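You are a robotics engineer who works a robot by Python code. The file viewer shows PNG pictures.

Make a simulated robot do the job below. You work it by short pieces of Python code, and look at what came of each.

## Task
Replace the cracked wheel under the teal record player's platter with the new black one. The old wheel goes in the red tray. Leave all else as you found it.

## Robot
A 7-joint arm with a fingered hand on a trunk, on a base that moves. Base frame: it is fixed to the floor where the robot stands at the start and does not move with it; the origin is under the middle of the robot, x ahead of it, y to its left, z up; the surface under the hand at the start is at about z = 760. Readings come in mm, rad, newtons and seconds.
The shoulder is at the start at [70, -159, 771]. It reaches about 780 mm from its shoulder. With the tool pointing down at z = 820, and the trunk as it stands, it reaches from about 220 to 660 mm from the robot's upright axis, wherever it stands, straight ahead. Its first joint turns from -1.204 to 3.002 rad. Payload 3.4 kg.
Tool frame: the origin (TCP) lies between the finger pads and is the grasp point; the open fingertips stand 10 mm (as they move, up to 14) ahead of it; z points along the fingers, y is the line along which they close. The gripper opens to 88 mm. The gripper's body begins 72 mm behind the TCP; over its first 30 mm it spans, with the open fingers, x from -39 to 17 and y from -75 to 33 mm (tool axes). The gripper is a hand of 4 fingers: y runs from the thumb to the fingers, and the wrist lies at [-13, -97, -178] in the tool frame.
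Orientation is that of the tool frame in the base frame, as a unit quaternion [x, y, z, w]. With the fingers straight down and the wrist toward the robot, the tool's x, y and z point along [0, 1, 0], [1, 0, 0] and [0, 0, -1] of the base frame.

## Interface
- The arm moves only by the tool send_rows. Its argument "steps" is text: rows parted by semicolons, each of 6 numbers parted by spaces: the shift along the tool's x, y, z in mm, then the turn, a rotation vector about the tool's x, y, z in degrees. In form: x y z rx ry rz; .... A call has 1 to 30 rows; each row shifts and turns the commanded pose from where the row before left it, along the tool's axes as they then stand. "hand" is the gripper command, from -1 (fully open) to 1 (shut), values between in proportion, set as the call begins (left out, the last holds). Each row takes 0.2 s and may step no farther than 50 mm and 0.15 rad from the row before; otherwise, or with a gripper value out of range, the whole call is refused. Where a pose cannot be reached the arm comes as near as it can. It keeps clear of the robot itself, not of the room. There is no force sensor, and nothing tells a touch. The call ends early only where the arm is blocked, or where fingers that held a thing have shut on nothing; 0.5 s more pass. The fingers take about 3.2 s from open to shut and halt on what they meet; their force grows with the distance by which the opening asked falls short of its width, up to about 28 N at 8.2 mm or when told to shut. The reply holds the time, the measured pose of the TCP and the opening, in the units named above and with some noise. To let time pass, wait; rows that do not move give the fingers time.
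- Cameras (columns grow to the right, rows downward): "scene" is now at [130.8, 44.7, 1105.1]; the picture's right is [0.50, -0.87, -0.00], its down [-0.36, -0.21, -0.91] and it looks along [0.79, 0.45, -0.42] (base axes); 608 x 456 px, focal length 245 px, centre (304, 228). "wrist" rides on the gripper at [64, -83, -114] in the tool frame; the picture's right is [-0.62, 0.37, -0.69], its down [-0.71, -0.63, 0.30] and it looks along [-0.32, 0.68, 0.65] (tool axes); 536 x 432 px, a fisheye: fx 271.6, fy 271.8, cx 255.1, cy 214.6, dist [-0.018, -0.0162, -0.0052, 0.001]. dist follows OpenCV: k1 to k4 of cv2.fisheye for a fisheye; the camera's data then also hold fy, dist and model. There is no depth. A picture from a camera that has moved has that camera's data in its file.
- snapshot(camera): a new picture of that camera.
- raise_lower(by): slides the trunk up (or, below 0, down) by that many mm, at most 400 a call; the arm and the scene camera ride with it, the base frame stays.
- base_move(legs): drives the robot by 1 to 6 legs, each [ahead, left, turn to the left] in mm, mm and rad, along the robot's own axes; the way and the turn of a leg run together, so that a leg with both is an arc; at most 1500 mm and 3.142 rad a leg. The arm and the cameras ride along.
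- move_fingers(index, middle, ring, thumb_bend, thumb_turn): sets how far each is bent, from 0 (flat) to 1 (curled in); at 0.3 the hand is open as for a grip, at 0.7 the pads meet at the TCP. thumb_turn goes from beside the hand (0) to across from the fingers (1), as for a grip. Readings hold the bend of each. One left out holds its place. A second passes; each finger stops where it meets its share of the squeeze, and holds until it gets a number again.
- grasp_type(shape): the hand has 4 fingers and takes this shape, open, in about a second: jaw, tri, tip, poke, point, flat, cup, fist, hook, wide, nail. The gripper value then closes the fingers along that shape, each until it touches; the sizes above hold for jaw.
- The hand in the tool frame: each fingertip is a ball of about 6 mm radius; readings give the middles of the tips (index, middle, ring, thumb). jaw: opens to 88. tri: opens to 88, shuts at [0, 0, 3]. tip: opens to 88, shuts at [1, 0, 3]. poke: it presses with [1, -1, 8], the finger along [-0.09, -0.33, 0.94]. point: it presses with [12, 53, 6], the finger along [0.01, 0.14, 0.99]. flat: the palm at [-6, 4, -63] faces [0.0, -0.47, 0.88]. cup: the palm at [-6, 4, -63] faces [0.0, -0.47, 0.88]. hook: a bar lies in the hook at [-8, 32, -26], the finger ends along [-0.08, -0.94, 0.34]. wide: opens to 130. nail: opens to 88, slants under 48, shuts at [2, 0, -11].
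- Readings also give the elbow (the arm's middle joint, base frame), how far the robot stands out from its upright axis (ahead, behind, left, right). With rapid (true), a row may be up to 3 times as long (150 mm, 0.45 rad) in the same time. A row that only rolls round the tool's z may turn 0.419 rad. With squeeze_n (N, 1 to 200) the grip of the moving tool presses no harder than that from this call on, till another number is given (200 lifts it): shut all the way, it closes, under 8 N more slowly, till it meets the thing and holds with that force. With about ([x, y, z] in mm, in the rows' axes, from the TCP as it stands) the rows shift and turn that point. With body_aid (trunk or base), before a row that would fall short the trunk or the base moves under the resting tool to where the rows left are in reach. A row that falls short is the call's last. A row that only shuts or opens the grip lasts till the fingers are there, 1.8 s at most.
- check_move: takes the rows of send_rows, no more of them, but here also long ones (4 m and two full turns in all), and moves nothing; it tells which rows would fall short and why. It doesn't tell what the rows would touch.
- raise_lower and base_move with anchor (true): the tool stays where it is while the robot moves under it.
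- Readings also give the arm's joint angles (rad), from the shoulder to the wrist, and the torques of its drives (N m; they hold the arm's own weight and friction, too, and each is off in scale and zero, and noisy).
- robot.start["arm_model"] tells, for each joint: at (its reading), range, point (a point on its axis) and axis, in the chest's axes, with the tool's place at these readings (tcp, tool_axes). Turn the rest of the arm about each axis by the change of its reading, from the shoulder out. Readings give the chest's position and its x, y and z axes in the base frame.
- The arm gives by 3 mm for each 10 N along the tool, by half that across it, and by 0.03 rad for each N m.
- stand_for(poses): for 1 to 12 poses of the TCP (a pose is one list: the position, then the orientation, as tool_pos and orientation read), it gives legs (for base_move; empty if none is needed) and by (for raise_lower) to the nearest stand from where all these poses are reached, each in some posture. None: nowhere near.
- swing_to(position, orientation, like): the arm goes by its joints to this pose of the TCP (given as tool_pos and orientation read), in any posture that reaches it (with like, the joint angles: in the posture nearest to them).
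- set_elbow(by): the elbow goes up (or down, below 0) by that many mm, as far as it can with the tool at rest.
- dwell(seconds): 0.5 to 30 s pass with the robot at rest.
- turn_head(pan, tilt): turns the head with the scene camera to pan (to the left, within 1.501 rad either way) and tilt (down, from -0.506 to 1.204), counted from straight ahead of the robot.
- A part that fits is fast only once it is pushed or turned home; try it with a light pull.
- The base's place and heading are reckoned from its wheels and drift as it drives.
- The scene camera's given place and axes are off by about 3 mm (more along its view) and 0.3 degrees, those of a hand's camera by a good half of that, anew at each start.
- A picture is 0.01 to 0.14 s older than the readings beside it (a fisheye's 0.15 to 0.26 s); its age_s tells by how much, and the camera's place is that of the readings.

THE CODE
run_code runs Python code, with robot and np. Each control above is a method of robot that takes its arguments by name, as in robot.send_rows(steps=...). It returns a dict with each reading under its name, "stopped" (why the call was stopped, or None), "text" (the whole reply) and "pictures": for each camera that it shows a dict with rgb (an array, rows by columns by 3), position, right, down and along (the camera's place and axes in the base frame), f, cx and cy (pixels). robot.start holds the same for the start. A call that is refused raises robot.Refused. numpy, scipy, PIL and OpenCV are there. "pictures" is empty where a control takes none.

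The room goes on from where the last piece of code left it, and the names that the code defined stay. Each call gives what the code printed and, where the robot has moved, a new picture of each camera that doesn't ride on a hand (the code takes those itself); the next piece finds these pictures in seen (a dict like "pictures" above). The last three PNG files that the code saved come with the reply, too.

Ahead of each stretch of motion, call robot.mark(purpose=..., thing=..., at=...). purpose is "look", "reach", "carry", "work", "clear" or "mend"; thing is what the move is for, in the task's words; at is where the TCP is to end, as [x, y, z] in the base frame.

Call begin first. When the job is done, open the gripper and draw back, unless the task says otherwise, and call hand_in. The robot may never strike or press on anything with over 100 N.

Request:
begin()

```text
The code runs in /workdir/runs/start0.
time_s: 0.0
tool_pos: [588.0, -184.1, 890.0]
orientation: [0.707, 0.707, -0.001, 0.0]
width: 87.6
shape: jaw
bend: [0.3, 0.3, 0.3, 0.3, 0.97]
fingertips: [[4.8, 49.8, 2.5], [-9.7, 49.8, 2.7], [-22.9, 50.6, 0.3], [-0.6, -50.5, 1.0]]
joint angles: [2.751, 0.007, -0.126, 1.114, 0.124, -0.998, -0.138]
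joint torques: [9.42, -1.3, 1.0, -5.64, 0.0, 0.52, 0.24]
elbow: [203.2, -164.5, 1018.9]
trunk travel left (down, up): [-393.0, 447.0]
robot x, y, heading: [-0.3, -1.8, -0.002]
stands out: [652.0, 225.0, 223.0, 237.0]
chest position: [0.9, 0.5, 770.2]
chest axes: [[1.0, 0.0, -0.0006], [0.0, 1.0, 0.0009], [0.0006, -0.0009, 1.0]]
head pan, tilt: [0.518, 0.429]
at 0 s; pictures: scene
```

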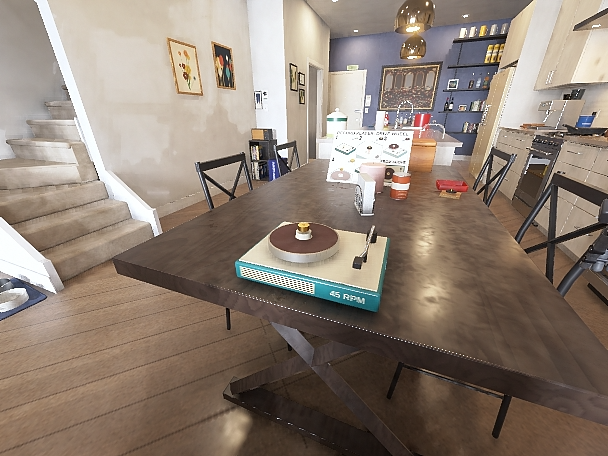

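```python
from PIL import Image
import cv2
print(robot.start.keys())
print(robot.start['arm_model'])
def save(img,name,box=None,s=1):
    im=Image.fromarray(img)
    if box: im=im.crop(box)
    if s!=1: im=im.resize((int(im.width*s),int(im.height*s)),Image.LANCZOS)
    im.save(name)
p=robot.snapshot(camera='scene')['pictures']['scene']
print({k:v for k,v in p.items() if k!='rgb'})
save(p['rgb'],'a.png',(220,200,400,330),6)
save(p['rgb'],'b.png',(310,110,480,230),6)
w=robot.snapshot(camera='wrist')['pictures']['wrist']
save(w['rgb'],'c.png',None,2)
print({k:v for k,v in w.items() if k!='rgb'})
P0=p
```

```text
dict_keys(['stopped', 'text', 'time_s', 'tool_pos', 'orientation', 'width', 'shape', 'bend', 'fingertips', 'joint angles', 'joint torques', 'elbow', 'trunk travel left (down, up)', 'robot x, y, heading', 'stands out', 'chest position', 'chest axes', 'head pan, tilt', 'pictures', 'arm_model'])
{'at': [2.75151, 0.00716, -0.12566, 1.11317, 0.12392, -0.9992, -0.13753], 'range': [[-1.15192, 2.96706], [-0.40143, 2.56563], [-2.56563, 2.56563], [0.03491, 2.51327], [-2.86234, 2.86234], [-2.00713, 2.00713], [-3.00197, 3.00197]], 'point': [[69.5, -91.5, 0.4], [69.5, -158.1, 0.5], [101.4, -158.6, 78.1], [202.0, -163.5, 248.4], [292.8, -172.9, 283.5], [489.7, -195.8, 297.4], [522.9, -195.9, 253.5]], 'axis': [[0.0, -1.0, 0.0009], [0.9251, -0.0003, -0.3797], [0.3797, -0.0063, 0.9251], [0.1186, 0.9921, -0.0419], [0.9908, -0.1155, 0.0702], [-0.1097, -0.9906, -0.0817], [0.6025, -0.0009, -0.7981]], 'slides': [False, False, False, False, False, False, False], 'tcp': [586.7, -183.4, 119.7], 'tool_axes': [[0.0002, 1.0, -0.0009], [1.0, -0.0002, 0.0008], [0.0008, -0.0009, -1.0]]}
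{'position': array([ 130.8,   44.7, 1105.1]), 'right': array([ 0.4954, -0.8687, -0.0011]), 'down': array([-0.3625, -0.2056, -0.909 ]), 'along': array([ 0.7894,  0.4507, -0.4168]), 'f': 245.2, 'cx': 304.0, 'cy': 228.0, 'age_s': 0.08}
{'position': array([ 505.3, -121.7, 1004. ]), 'right': array([ 0.3686, -0.6209,  0.6917]), 'down': array([-0.6306, -0.7138, -0.3047]), 'along': array([ 0.683 , -0.3239, -0.6547]), 'f': 271.6, 'cx': 255.1, 'cy': 214.6, 'fy': 271.8, 'dist': array([-0.018 , -0.0162, -0.0052,  0.001 ]), 'model': 'fisheye', 'age_s': 0.194}
at 0 s; pictures: a.png, b.png, c.png
```

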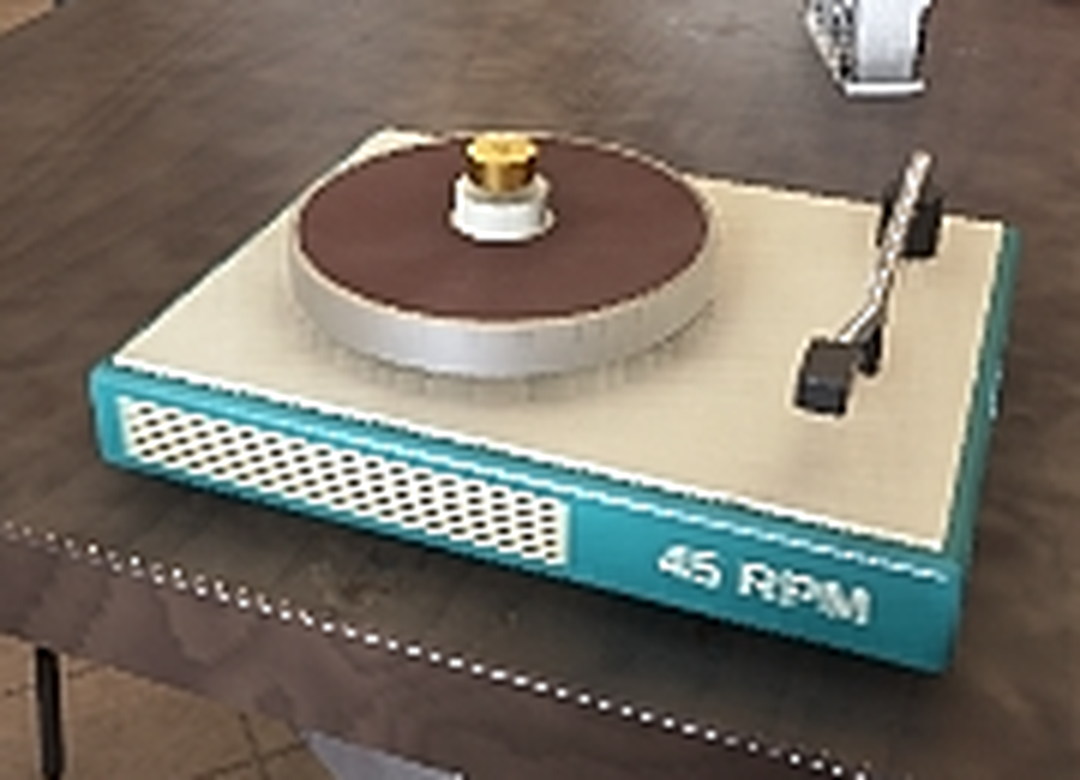

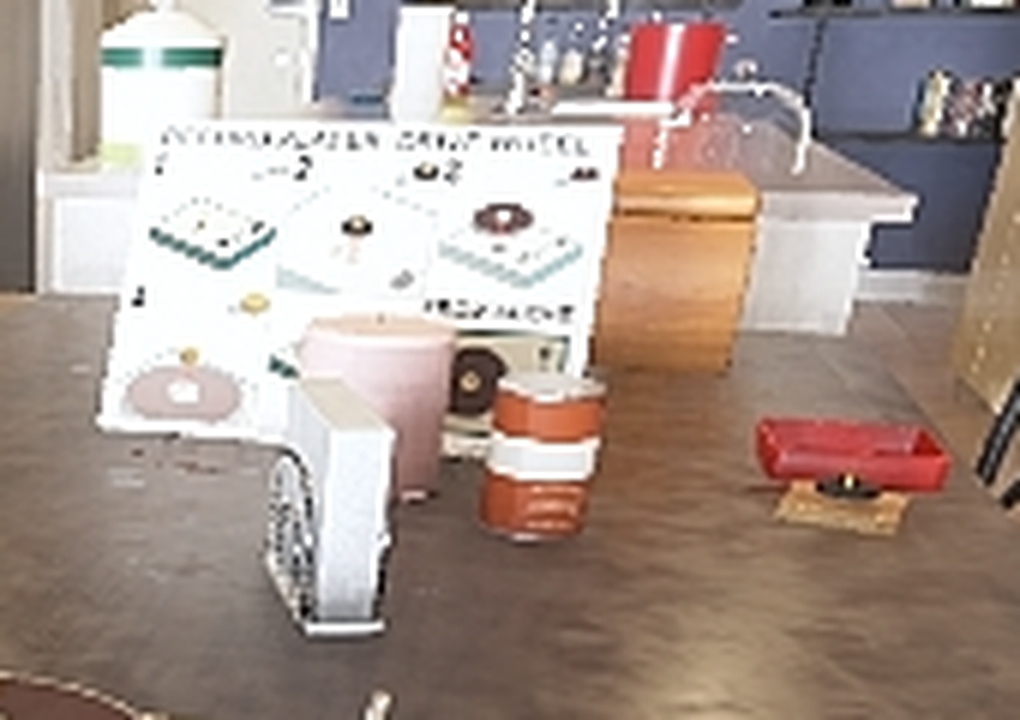

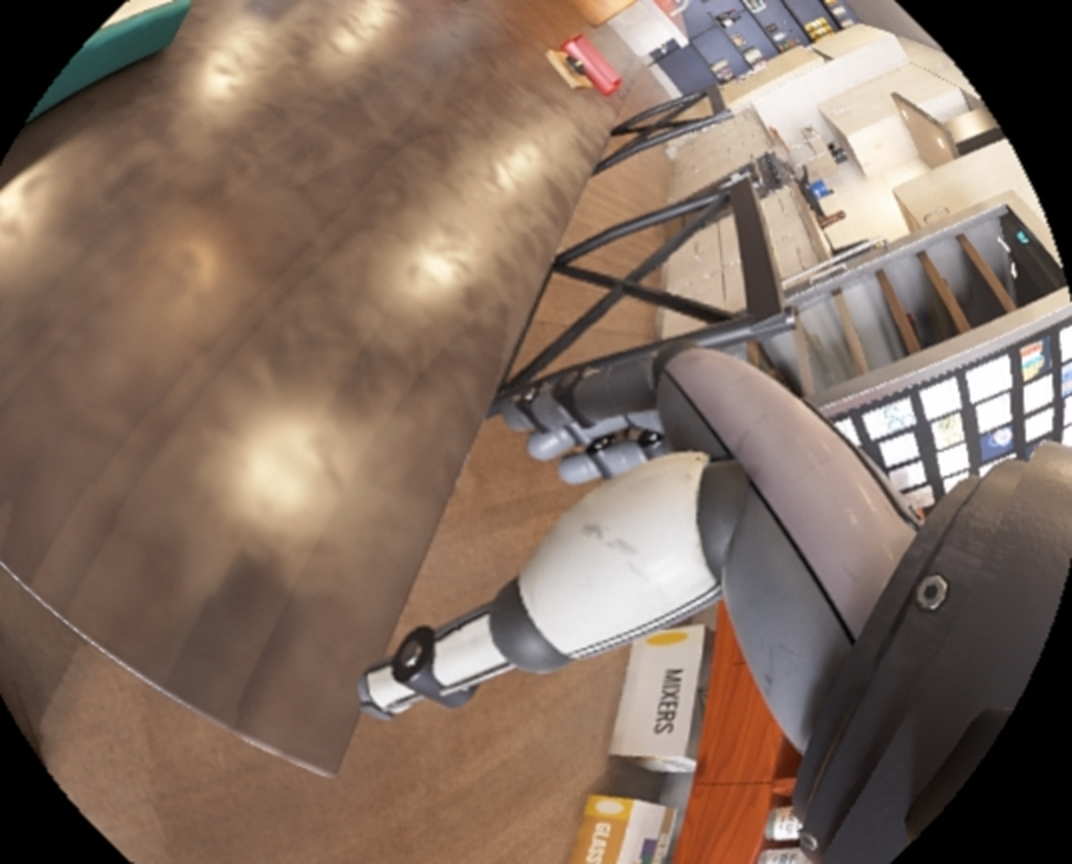

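```python
from scipy.spatial.transform import Rotation as R
np.set_printoptions(precision=3,suppress=True)
def ray(p,u,v):
    if p.get('model')=='fisheye':
        K=np.array([[p['f'],0,p['cx']],[0,p['fy'],p['cy']],[0,0,1.]])
        xd=(u-p['cx'])/p['f']; yd=(v-p['cy'])/p['fy']; rd=np.hypot(xd,yd); th=rd; k=p['dist']
        for i in range(20): th=rd/(1+k[0]*th**2+k[1]*th**4+k[2]*th**6+k[3]*th**8)
        s=np.sin(th)/max(rd,1e-9)
        d=p['right']*xd*s+p['down']*yd*s+p['along']*np.cos(th)
    else:
        d=p['right']*(u-p['cx'])/p['f']+p['down']*(v-p['cy'])/p['f']+p['along']
    return d/np.linalg.norm(d)
def onz(p,u,v,z):
    d=ray(p,u,v); return p['position']+d*(z-p['position'][2])/d[2]
def proj(p,X):
    X=np.asarray(X,float)-p['position']
    x=X@p['right'];y=X@p['down'];z=X@p['along']
    if p.get('model')=='fisheye':
        r=np.hypot(x,y); th=np.arctan2(r,z); k=p['dist']
        td=th*(1+k[0]*th**2+k[1]*th**4+k[2]*th**6+k[3]*th**8)
        return np.stack([p['cx']+p['f']*td*x/np.maximum(r,1e-9),p['cy']+p['fy']*td*y/np.maximum(r,1e-9)],-1)
    return np.stack([p['cx']+p['f']*x/z,p['cy']+p['f']*y/z],-1)
for n,(u,v) in dict(tl=(113,258),near=(420,345),near2=(607,403),farl=(313,161),re1=(607,333),re2=(470,185),tray=(451,191),wheel=(450,193),card_l=(327,182),card_r=(405,188),napk=(367,215),jar=(399,199)).items():
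    print(n,onz(P0,u,v,760))
for n,(u,v) in dict(fl=(237,277),fr=(378,312)).items(): print(n,onz(P0,u,v,765))
def avg(cam,n=8):
    ps=[robot.snapshot(camera=cam)['pictures'][cam] for i in range(n)]
    p=dict(ps[-1]); p['rgb']=np.mean([q['rgb'].astype(float) for q in ps],0).round().astype(np.uint8)
    for k in ['position','right','down','along']: p[k]=np.mean([q[k] for q in ps],0)
    return p
P0=avg('scene')
save(P0['rgb'],'a.png',(322,125,418,192),11)
def ortho(p,z,x0,x1,y0,y1,s=1.0):
    xs=np.arange(x1,x0,-1/s); ys=np.arange(y1,y0,-1/s)
    X,Y=np.meshgrid(xs,ys,indexing='ij')
    G=np.stack([X,Y,np.full_like(X,z)],-1)
    uv=proj(p,G).astype(np.float32)
    o=cv2.remap(p['rgb'],uv[...,0],uv[...,1],cv2.INTER_CUBIC)
    if p.get('model')!='fisheye': o[((G-p['position'])@p['along'])<=0]=0
    return o
save(ortho(P0,760,200,2200,-700,1100,0.5),'b.png')
save(P0['rgb'],'c.png',None,2)
```

```text
tl [365.917 766.262 760.   ]
near [475.792  21.031 760.   ]
near2 [ 500.465 -204.203  760.   ]
farl [1988.101 1017.756  760.   ]
re1 [ 663.507 -259.114  760.   ]
re2 [1719.503  -90.798  760.   ]
tray [1535.728   -3.404  760.   ]
wheel [1493.574    0.073  760.   ]
card_l [1396.877  615.895  760.   ]
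card_r [1481.344  206.898  760.   ]
napk [1006.348  267.728  760.   ]
jar [1272.015  198.965  760.   ]
fl [461.485 412.565 765.   ]
fr [511.136  99.831 765.   ]
at 0 s; pictures: a.png, b.png, c.png
```

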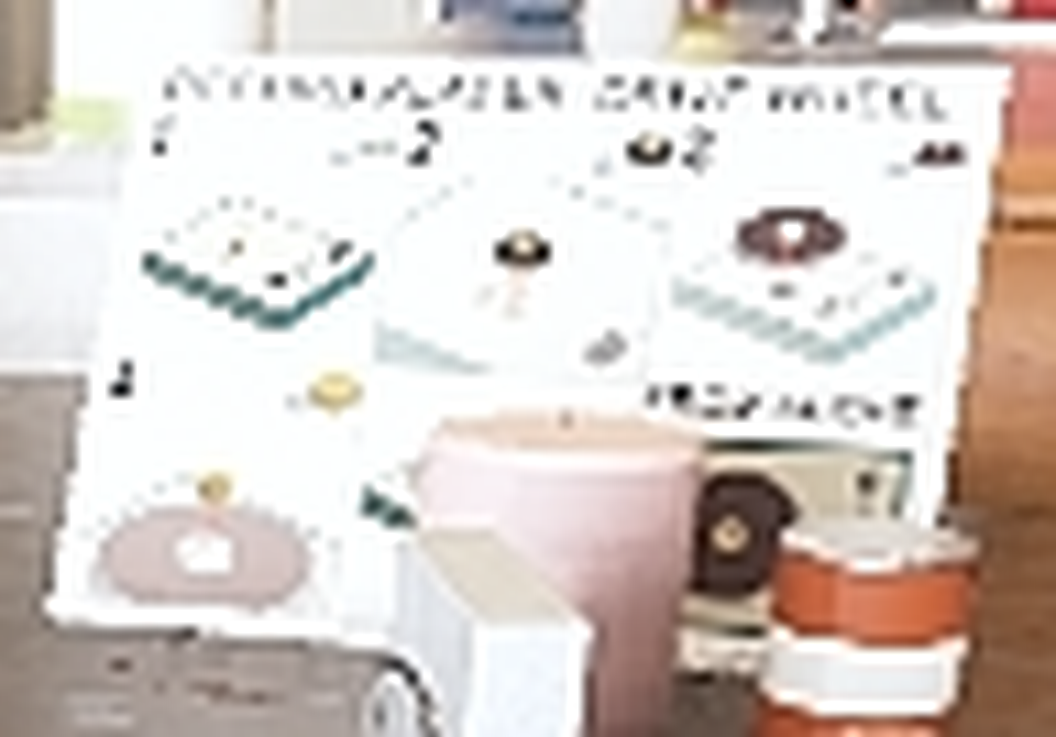

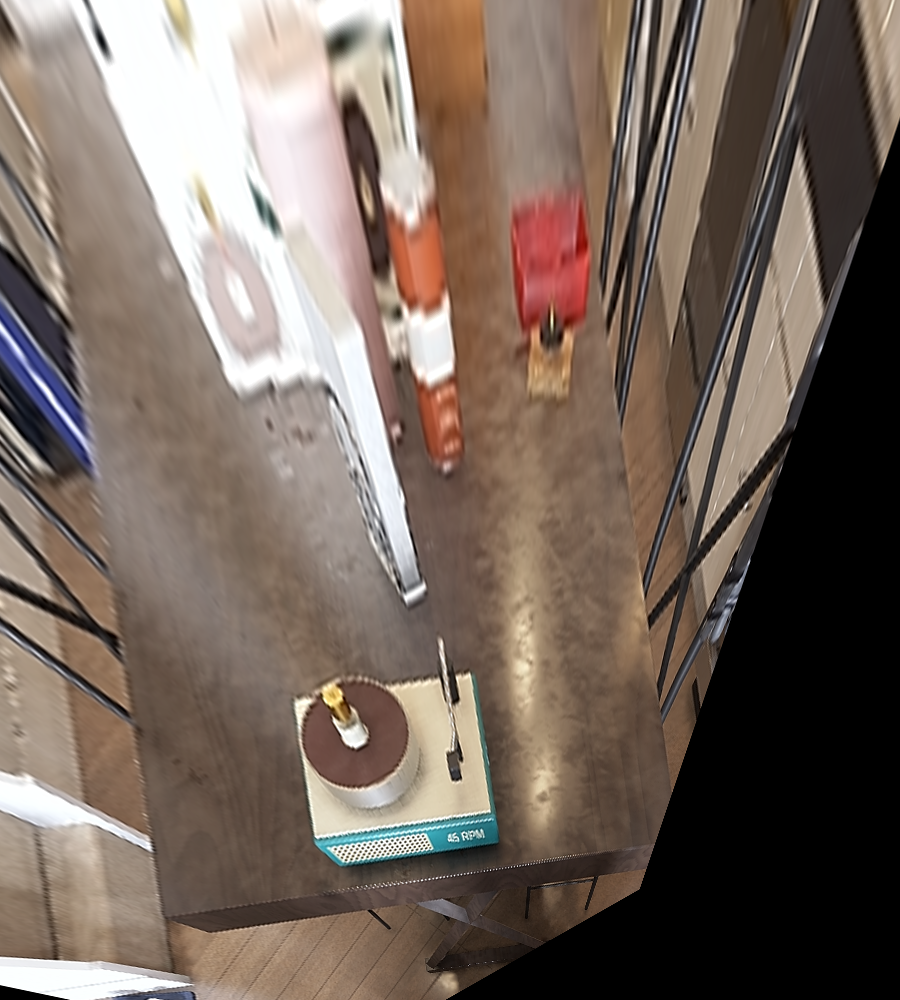

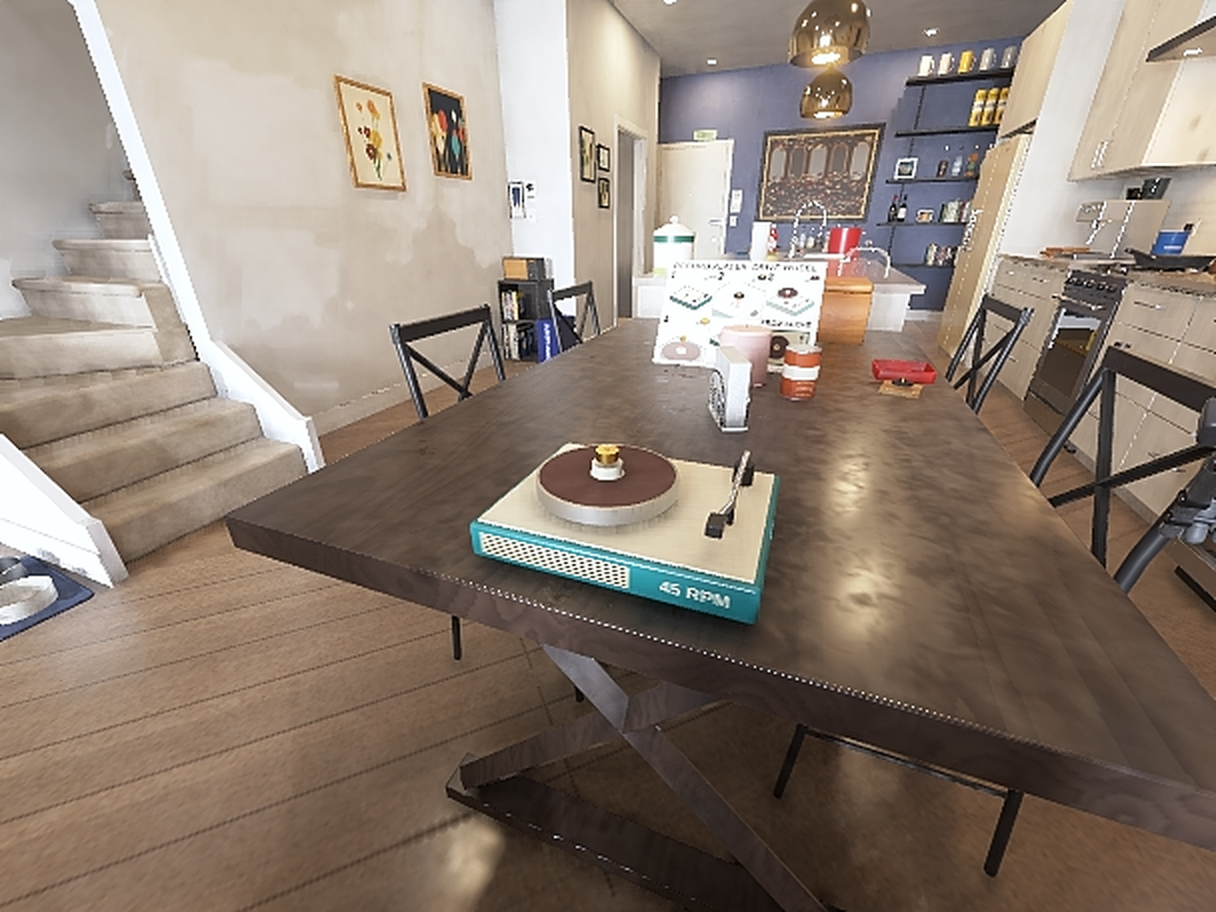

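```python
robot.mark(purpose='look',thing='the way to the red tray, and the card',at=[588,-184,890])
r=robot.turn_head(pan=-0.42,tilt=0.6)
print(r['text'])
P1=avg('scene')
print(proj(P1,[1397,616,760]),proj(P1,[1481,207,760]),proj(P1,[1550,207,1040]))
save(P1['rgb'],'a.png',None,2)
save(P1['rgb'],'b.png',(0,60,190,200),6)
```

```text
time_s: 1.6
tool_pos: [588.1, -184.1, 890.2]
orientation: [0.707, 0.707, -0.001, -0.001]
width: 87.7
shape: jaw
bend: [0.3, 0.3, 0.3, 0.3, 0.97]
fingertips: [[4.8, 49.8, 2.5], [-9.7, 49.8, 2.7], [-22.9, 50.6, 0.3], [-0.6, -50.5, 1.0]]
joint angles: [2.751, 0.007, -0.126, 1.112, 0.124, -1.002, -0.138]
joint torques: [9.42, -1.4, 1.0, -5.6, -0.02, 0.51, 0.23]
elbow: [203.2, -164.5, 1018.9]
trunk travel left (down, up): [-393.0, 447.0]
robot x, y, heading: [-0.3, -1.8, -0.002]
stands out: [652.0, 225.0, 223.0, 238.0]
chest position: [0.9, 0.5, 770.2]
chest axes: [[1.0, 0.0, -0.0006], [0.0, 1.0, 0.0009], [0.0006, -0.0009, 1.0]]
head pan, tilt: [-0.419, 0.599]
[  8.324 166.874] [135.352 147.781] [110.948  75.064]
at 2 s; pictures: scene, a.png, b.png
```

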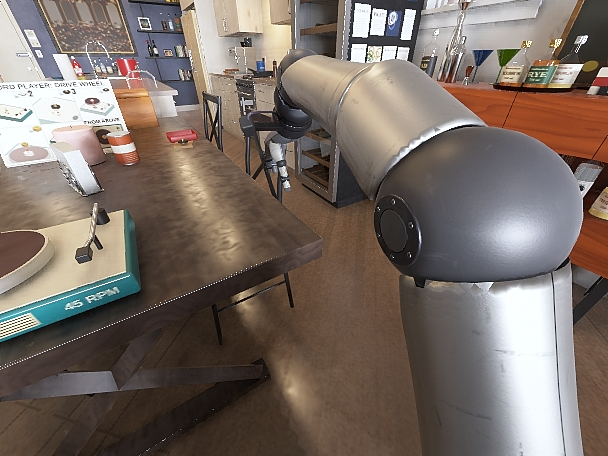

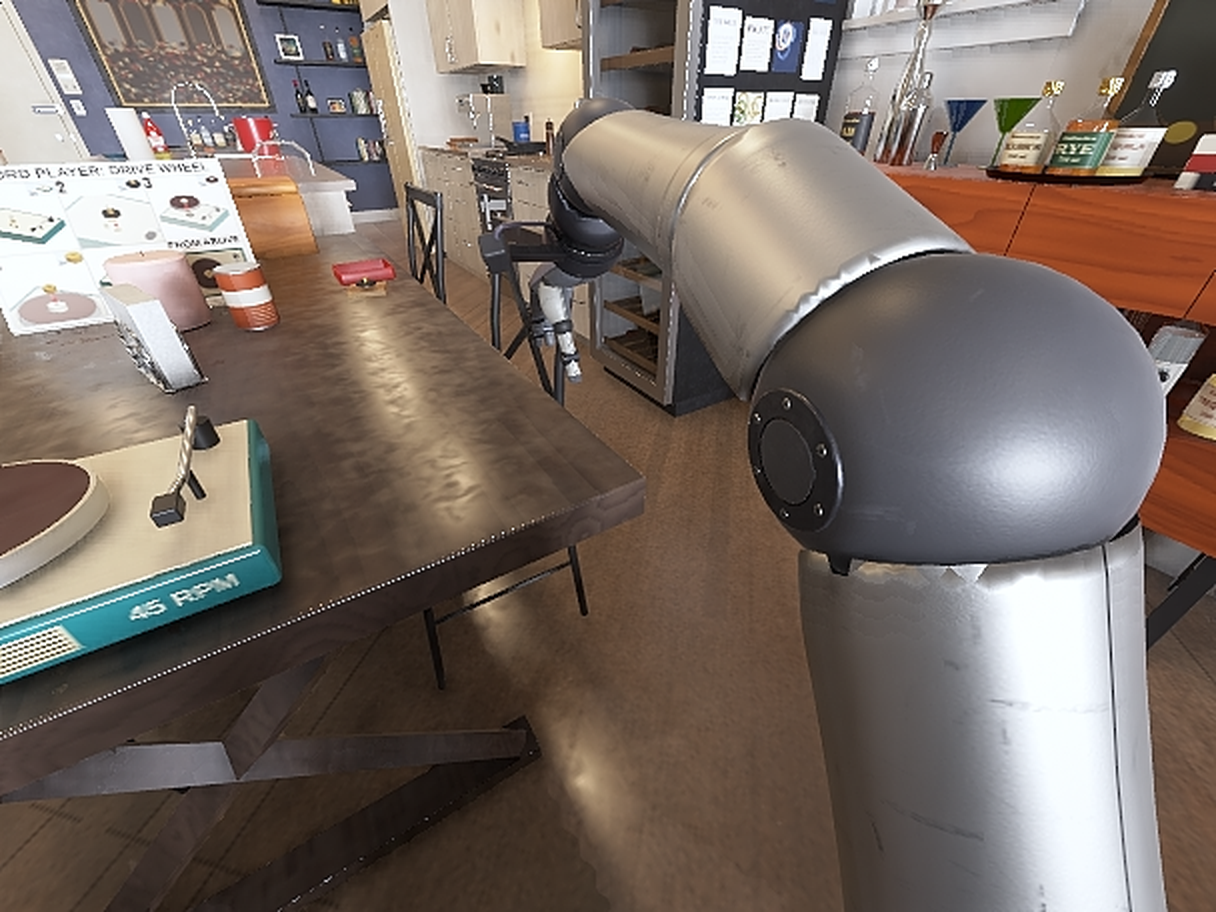

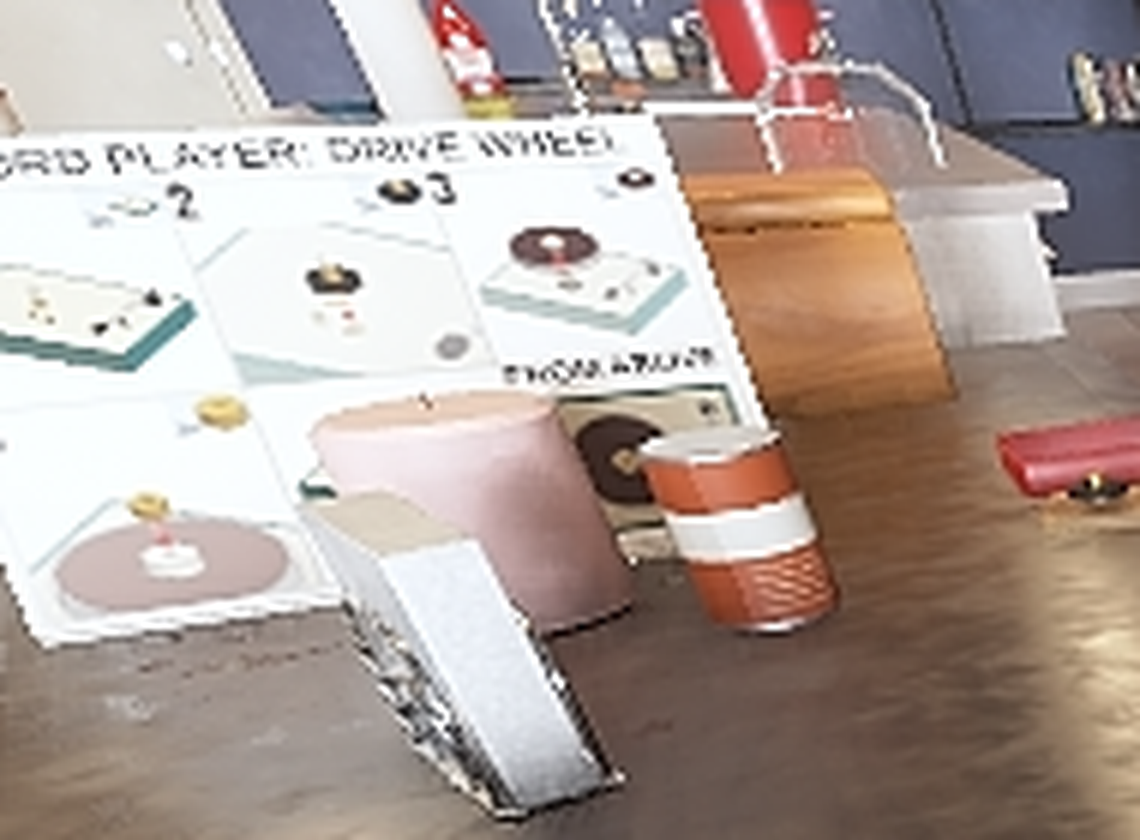

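```python
print({k:v for k,v in P1.items() if k!='rgb'})
def tri(obs):
    A=np.zeros((3,3));b=np.zeros(3)
    for p,u,v in obs:
        d=ray(p,u,v);M=np.eye(3)-np.outer(d,d);A+=M;b+=M@p['position']
    X=np.linalg.solve(A,b)
    return X,[ (proj(p,X)-[u,v]).round(1).tolist() for p,u,v in obs]
from PIL import ImageDraw
def zoom(p,name,box,s,curves=(),pts=(),grid=True,interp=Image.BICUBIC,gamma=1):
    rgb=p['rgb']
    if gamma!=1: rgb=(255*(rgb/255.)**gamma).astype(np.uint8)
    box=tuple(int(b) for b in box)
    im=Image.fromarray(rgb).crop(box); im=im.resize((im.width*s,im.height*s),interp)
    d=ImageDraw.Draw(im)
    f=lambda u,v:((u-box[0]+0.5)*s,(v-box[1]+0.5)*s)
    if grid:
        st=10 if s>=5 else 50
        for u in range((box[0]//st+1)*st,box[2],st):
            x,_=f(u,0); d.line([x,0,x,8],fill='yellow'); d.text((x+2,8),str(u),fill='yellow')
        for v in range((box[1]//st+1)*st,box[3],st):
            _,y=f(0,v); d.line([0,y,8,y],fill='yellow'); d.text((10,y-5),str(v),fill='yellow')
    for c in curves:
        uv=proj(p,c)
        for q in uv:
            x,y=f(*q); d.ellipse([x-1,y-1,x+1,y+1],fill='lime')
    for X in pts:
        x,y=f(*proj(p,X)); d.line([x-6,y,x+6,y],fill='red'); d.line([x,y-6,x,y+6],fill='red')
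    im.save(name)
def circ(c,r,n=48):
    a=np.linspace(0,2*np.pi,n,endpoint=False)
    return np.array(c)+np.stack([r*np.cos(a),r*np.sin(a),0*a],-1)
zoom(P0,'a.png',(262,212,346,272),13)
zoom(P1,'b.png',(0,190,160,350),6)
for n,(u,v) in dict(cab_near=(337,208),cab_l=(301,186),cab_r=(368,199),chairleg1=(292,307),chairleg2=(220,344),foot=(270,376),foot2=(262,358)).items(): print(n,onz(P1,u,v,0))
print('corner',onz(P1,322,238,760))
for n,(u,v) in dict(footL=(224,399),footL2=(232,385),footN=(355,455),cl=(496,437),cl2=(388,398)).items(): print(n,onz(P0,u,v,0))
```

```text
{'position': array([ 131.4,  -37. , 1089.7]), 'right': array([-0.407, -0.913, -0.001]), 'down': array([-0.515,  0.23 , -0.826]), 'along': array([ 0.754, -0.336, -0.564]), 'f': 245.2, 'cx': 304.0, 'cy': 228.0, 'age_s': 0.076}
cab_near [ 1756.847 -1083.219     0.   ]
cab_l [2314.808 -974.302    0.   ]
cab_r [ 1786.145 -1440.183     0.   ]
chairleg1 [ 929.567 -321.466    0.   ]
chairleg2 [873.198  61.388   0.   ]
foot [ 643.846 -108.834    0.   ]
foot2 [730.428 -99.137   0.   ]
corner [ 519.147 -253.788  760.   ]
footL [525.303 666.224   0.   ]
footL2 [586.59  680.131   0.   ]
footN [619.749 114.662   0.   ]
cl [ 935.517 -330.414    0.   ]
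cl2 [877.581  55.84    0.   ]
at 2 s; pictures: a.png, b.png
```

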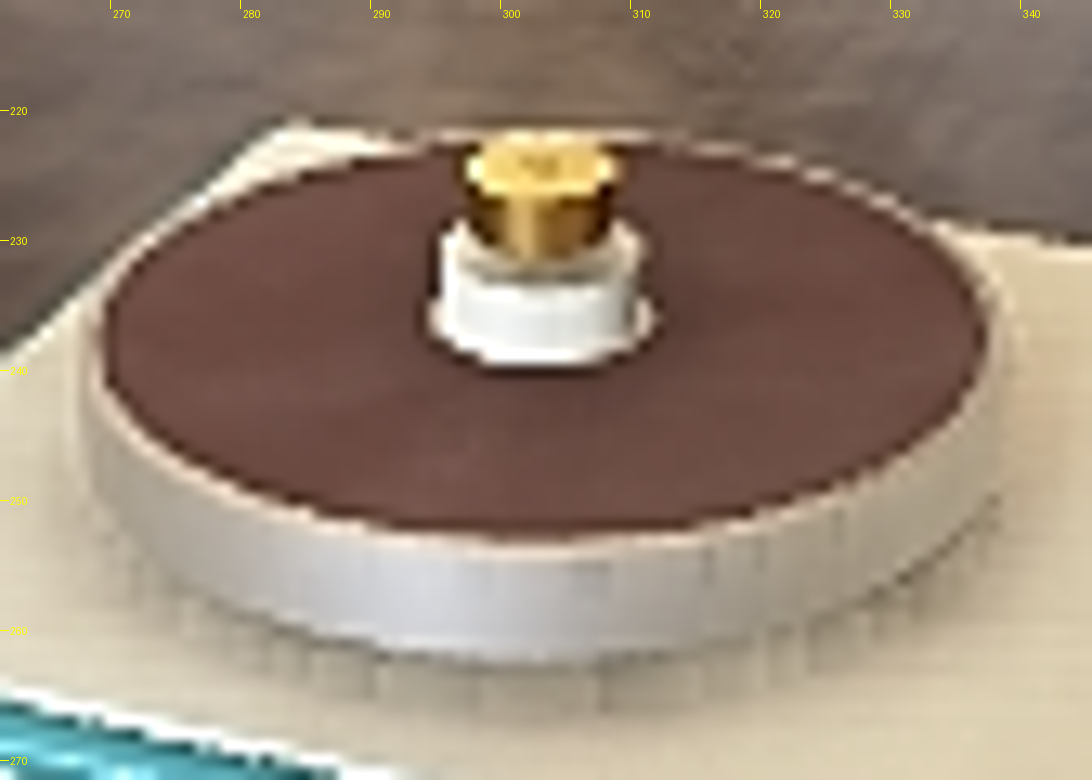

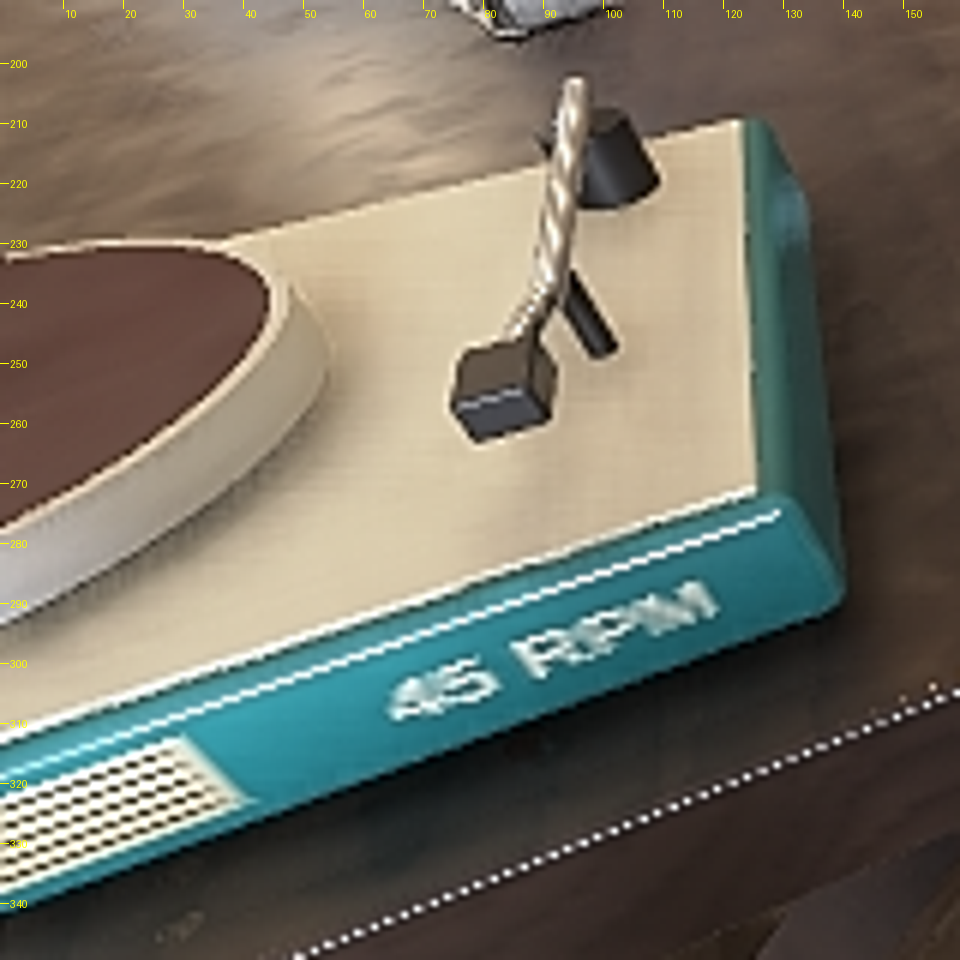

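```python
zoom(P0,'a.png',(330,215,400,320),10)
print('deck FR',tri([(P0,377.3,291.3),(P1,125.5,271)]))
print('deck BR',tri([(P0,387,236.8),(P1,123.2,209.3)]))
print('arm end',tri([(P0,373.3,225.5),(P1,95.3,202.5)]))
from scipy.optimize import least_squares
AM=robot.start['arm_model']
def fk(q):
    T=np.eye(4);pts=[]
    for i in range(7):
        a=np.array(AM['axis'][i]);a/=np.linalg.norm(a);pt=np.array(AM['point'][i])
        pts.append(T[:3,:3]@pt+T[:3,3])
        Rm=R.from_rotvec(a*(q[i]-AM['at'][i])).as_matrix()
        S=np.eye(4);S[:3,:3]=Rm;S[:3,3]=pt-Rm@pt
        T=T@S
    return T[:3,:3]@np.array(AM['tcp'])+T[:3,3], T[:3,:3]@np.array(AM['tool_axes']).T, np.array(pts)
def Rdown(yaw):
    return R.from_euler('z',yaw,degrees=True).as_matrix()@np.array([[0,1,0],[1,0,0],[0,0,-1.]]).T
def ik(pos,Rm,q0):
    lo,hi=np.array(AM['range']).T
    def f(q):
        p_,R_,_=fk(q); return np.r_[p_-pos,300*R.from_matrix(R_@Rm.T).as_rotvec(),1.0*(q-q0)]
    s=least_squares(f,np.clip(q0,lo+1e-3,hi-1e-3),bounds=(lo,hi)); return s.x,np.linalg.norm(s.fun[:6])
q0=np.array(AM['at'])
for dz in (0,80,160):
  for pos,yaw in (((425,0,860),50),((425,0,940),50),((425,0,820),50),((400,-330,790),10),((400,-330,790),50),((330,220,770),70)):
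    q,e=ik(np.array(pos)-[0,0,770+dz],Rdown(yaw),q0); print(dz,pos,yaw,q,round(e,1),fk(q)[2][3].round())
```

```text
deck FR (array([502.772, 105.696, 816.682]), [[-0.2, 0.5], [-0.0, -0.6]])
deck BR (array([743.609, 141.929, 811.181]), [[-0.2, 0.6], [-0.1, -0.8]])
arm end (array([718.924, 175.532, 847.201]), [[-0.1, 0.3], [-0.0, -0.4]])
0 (425, 0, 860) 50 [ 2.967  0.426  0.669  1.748 -0.293 -0.896 -0.246] 0.0 [ 137. -257.  255.]
0 (425, 0, 940) 50 [ 2.967  0.35   0.713  1.445 -0.219 -1.153 -0.273] 0.0 [ 137. -236.  262.]
0 (425, 0, 820) 50 [ 2.967  0.421  0.612  1.868 -0.285 -0.761 -0.272] 0.0 [ 138. -257.  255.]
0 (400, -330, 790) 10 [ 2.967 -0.169 -0.873  1.95   0.946 -1.026 -1.435] 0.0 [ 136. -132.  272.]
0 (400, -330, 790) 50 [ 2.967  1.471  0.733  1.676 -1.007 -1.577 -0.563] 0.0 [  99. -434.   43.]
0 (330, 220, 770) 70 [ 2.914 -0.107  0.926  1.75   0.154 -0.559 -0.439] 0.0 [ 148. -105.  265.]
80 (425, 0, 860) 50 [ 2.967  0.377  0.535  1.97  -0.214 -0.619 -0.353] 0.0 [ 140. -247.  258.]
80 (425, 0, 940) 50 [ 2.967  0.426  0.669  1.748 -0.293 -0.896 -0.246] 0.0 [ 137. -257.  255.]
80 (425, 0, 820) 50 [ 2.963  0.285  0.441  2.053 -0.01  -0.475 -0.554] 0.0 [ 143. -225.  263.]
80 (400, -330, 790) 10 [ 2.967 -0.009 -0.759  2.108  1.016 -0.747 -1.621] 0.0 [ 138. -175.  273.]
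80 (400, -330, 790) 50 [ 2.94   1.688  0.675  1.829 -1.184 -1.523 -0.577] 0.0 [  89. -438.  -18.]
80 (330, 220, 770) 70 [ 2.776 -0.151  0.93   1.883  0.04  -0.306 -0.397] 0.0 [183. -93. 249.]
160 (425, 0, 860) 50 [ 2.881  0.293  0.441  2.118 -0.069 -0.343 -0.542] 0.0 [ 164. -227.  256.]
160 (425, 0, 940) 50 [ 2.967  0.377  0.535  1.97  -0.214 -0.619 -0.353] 0.0 [ 140. -247.  258.]
160 (425, 0, 820) 50 [ 2.784  0.29   0.435  2.164 -0.132 -0.212 -0.527] 0.0 [ 189. -226.  246.]
160 (400, -330, 790) 10 [ 2.967  0.3   -0.64   2.189  1.079 -0.408 -1.853] 0.0 [ 137. -257.  255.]
160 (400, -330, 790) 50 [ 2.967  0.586 -0.553  1.904  0.377 -0.791 -1.845] 0.0 [ 132. -325.  218.]
160 (330, 220, 770) 70 [ 2.616 -0.251  0.882  1.94  -0.062 -0.074 -0.359] 0.0 [218. -67. 221.]
at 2 s; pictures: a.png
```

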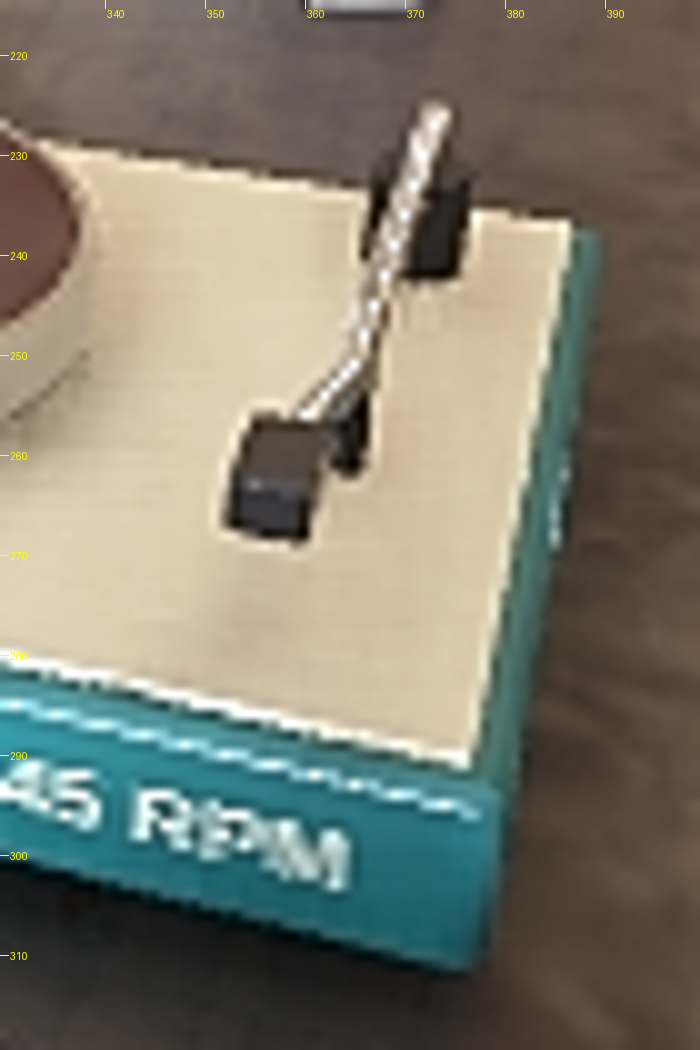

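```python
S=r
def leg(frm,to):
    th=to[2]-frm[2]; c,s=np.cos(frm[2]),np.sin(frm[2])
    d=np.array([[c,s],[-s,c]])@(np.array(to[:2])-np.array(frm[:2]))
    if abs(th)>1e-4:
        V=np.array([[np.sin(th),-(1-np.cos(th))],[1-np.cos(th),np.sin(th)]])/th
        d=np.linalg.solve(V,d)
    return [float(d[0]),float(d[1]),float(th)]
robot.mark(purpose='reach',thing='brass cap on the platter',at=[783,119,950])
S=robot.raise_lower(by=60)
S=robot.base_move(legs=[leg(S['robot x, y, heading'],[174,214,0.149])])
print(S['stopped'])
P2=avg('scene',4)
S=robot.turn_head(pan=0.0,tilt=0.70)
print(S['text'])
P3=avg('scene')
c=proj(P3,[585,306,850])
zoom(P3,'a.png',(c[0]-65,c[1]-45,c[0]+65,c[1]+70),8)
c=proj(P2,[585,306,850])
zoom(P2,'b.png',(c[0]-75,c[1]-45,c[0]+75,c[1]+75),7)
```

```text
None
time_s: 6.6
tool_pos: [785.6, 123.0, 949.2]
orientation: [0.65, 0.76, 0.0, -0.001]
width: 87.7
shape: jaw
bend: [0.3, 0.3, 0.3, 0.3, 0.97]
fingertips: [[4.8, 49.8, 2.5], [-9.7, 49.8, 2.7], [-22.9, 50.6, 0.3], [-0.6, -50.5, 1.0]]
joint angles: [2.752, 0.009, -0.124, 1.112, 0.122, -1.0, -0.136]
joint torques: [9.41, -1.22, 0.97, -5.63, 0.0, 0.5, 0.24]
elbow: [402.5, 83.5, 1081.1]
trunk travel left (down, up): [-453.0, 387.0]
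robot x, y, heading: [173.6, 214.4, 0.157]
stands out: [652.0, 254.0, 257.0, 266.0]
chest position: [176.4, 214.1, 831.1]
chest axes: [[0.9879, 0.1551, -0.0006], [-0.1551, 0.9879, 0.0009], [0.0007, -0.0008, 1.0]]
head pan, tilt: [-0.002, 0.698]
at 7 s; pictures: scene, a.png, b.png
```

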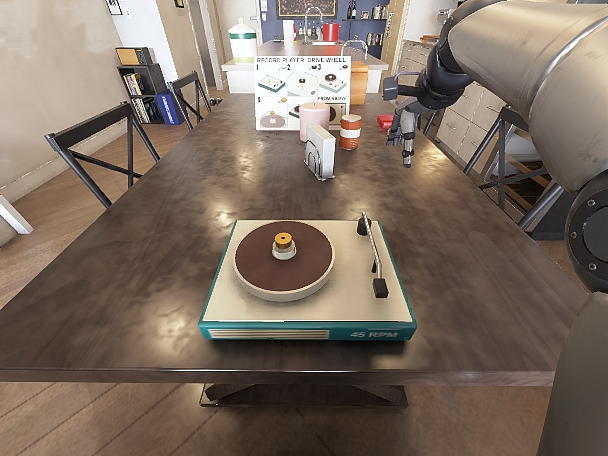

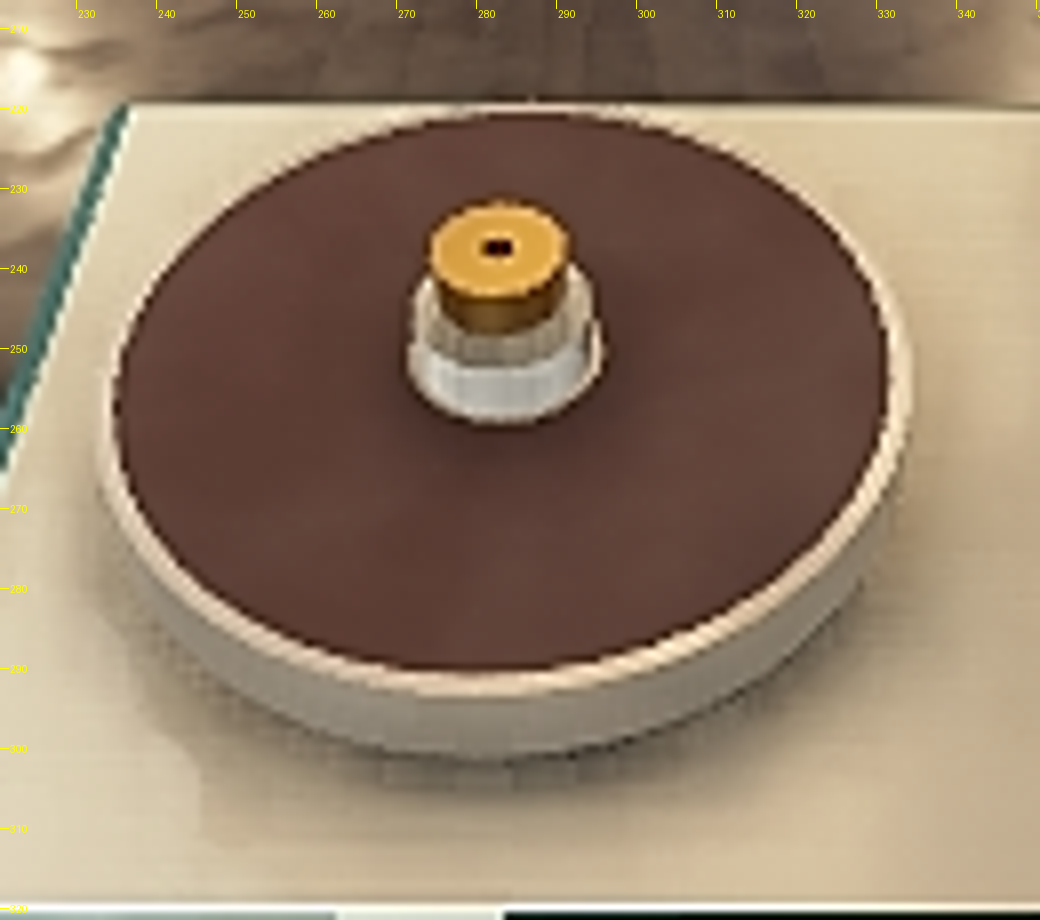

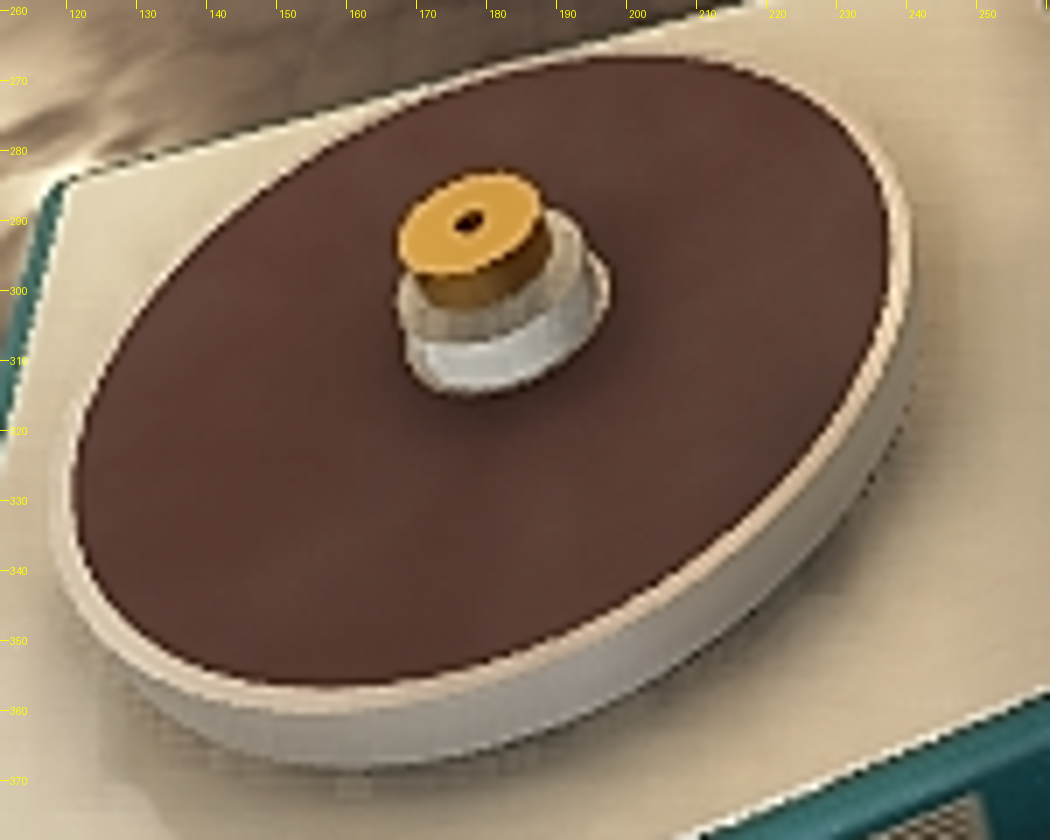

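```python
print(tri([(P0,303.2,224.3),(P2,177.4,290.1),(P3,282.6,237.3)]))
print(tri([(P2,177.4,290.1),(P3,282.6,237.3)]))
print(tri([(P0,303.7,224.8),(P2,177.9,290.6),(P3,283.1,237.8)]))
for i in range(3):
    s=robot.snapshot(camera='wrist'); print(s['text'][:300], s['pictures']['wrist']['position'],s['pictures']['wrist']['along'])
from scipy.ndimage import map_coordinates, gaussian_filter
def edgepts(p,c,r,a0=0,a1=360,n=72,w=2.5,sig=0.5):
    # strongest colour edge along the normal of the projected circle
    img=gaussian_filter(p['rgb'].astype(float),(sig,sig,0))
    out=[]
    for a in np.radians(np.linspace(a0,a1,n,endpoint=False)):
        X=lambda a:np.array(c)+r*np.array([np.cos(a),np.sin(a),0])
        u=proj(p,X(a));t=proj(p,X(a+.01))-proj(p,X(a-.01));t/=np.linalg.norm(t);nn=np.array([t[1],-t[0]])
        s=np.linspace(-w,w,41);pp=u+s[:,None]*nn
        v=np.stack([map_coordinates(img[...,k],[pp[:,1],pp[:,0]],order=3,prefilter=False) for k in range(3)],-1)
        g=np.linalg.norm(np.gradient(v,axis=0),axis=1);i=g.argmax()
        if 1<i<39: out.append(pp[i])
    return np.array(out)
def fitc(p,c,r,a0=0,a1=360,fixr=False,w=2.5,n=72,it=3):
    c=np.array(c,float)
    for k in range(it):
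        e=edgepts(p,c,r,a0,a1,n,w)
        G=np.array([onz(p,u,v,c[2]) for u,v in e])[:,:2]
        f=lambda x:np.linalg.norm(G-x[:2],axis=1)-(r if fixr else x[2])
        s=least_squares(f,[c[0],c[1],r],loss='cauchy',f_scale=0.4)
        c[:2]=s.x[:2]
        if not fixr: r=s.x[2]
    return c,r,np.median(abs(s.fun)),len(e)
for p in (P0,P2,P3):
    for z in (830,835,840):
        cc=onz(p,*{id(P0):(303.3,235.5),id(P2):(183,304),id(P3):(283.7,250.5)}[id(p)],z)
        print(z,fitc(p,cc,81,w=3))
```

```text
(array([604.365, 317.031, 864.682]), [[0.1, -0.0], [-0.0, -0.2], [-0.1, 0.3]])
(array([602.101, 316.141, 866.992]), [[-0.1, -0.2], [0.0, 0.2]])
(array([605.034, 316.469, 863.092]), [[-0.1, 0.0], [0.2, -0.4], [-0.1, 0.3]])
taken [ 694.9  173.7 1065.1] [ 0.724 -0.216 -0.655]
taken [ 694.9  173.7 1065.1] [ 0.724 -0.216 -0.655]
taken [ 694.9  173.7 1065.1] [ 0.724 -0.216 -0.655]
830 (array([610.183, 320.573, 830.   ]), np.float64(85.50823595657897), np.float64(0.4901811806557035), 70)
835 (array([601.471, 315.582, 835.   ]), np.float64(83.94681686092993), np.float64(0.48382565784749687), 70)
840 (array([592.737, 310.474, 840.   ]), np.float64(82.36090542046432), np.float64(0.46675927463015654), 70)
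830 (array([607.297, 317.849, 830.   ]), np.float64(84.90630593285445), np.float64(0.2408046866735276), 71)
835 (array([602.682, 315.99 , 835.   ]), np.float64(83.58231264684983), np.float64(0.2245777161572846), 71)
840 (array([598.04 , 314.125, 840.   ]), np.float64(82.24417869448817), np.float64(0.21105021652053324), 71)
830 (array([608.5  , 317.686, 830.   ]), np.float64(85.29818879978583), np.float64(0.25961554674334764), 71)
835 (array([603.717, 316.38 , 835.   ]), np.float64(83.95799743461717), np.float64(0.2411120527759607), 71)
840 (array([598.943, 315.048, 840.   ]), np.float64(82.59041800965743), np.float64(0.23363655220504143), 71)
at 7 s; pictures: none, as the robot has not moved
```

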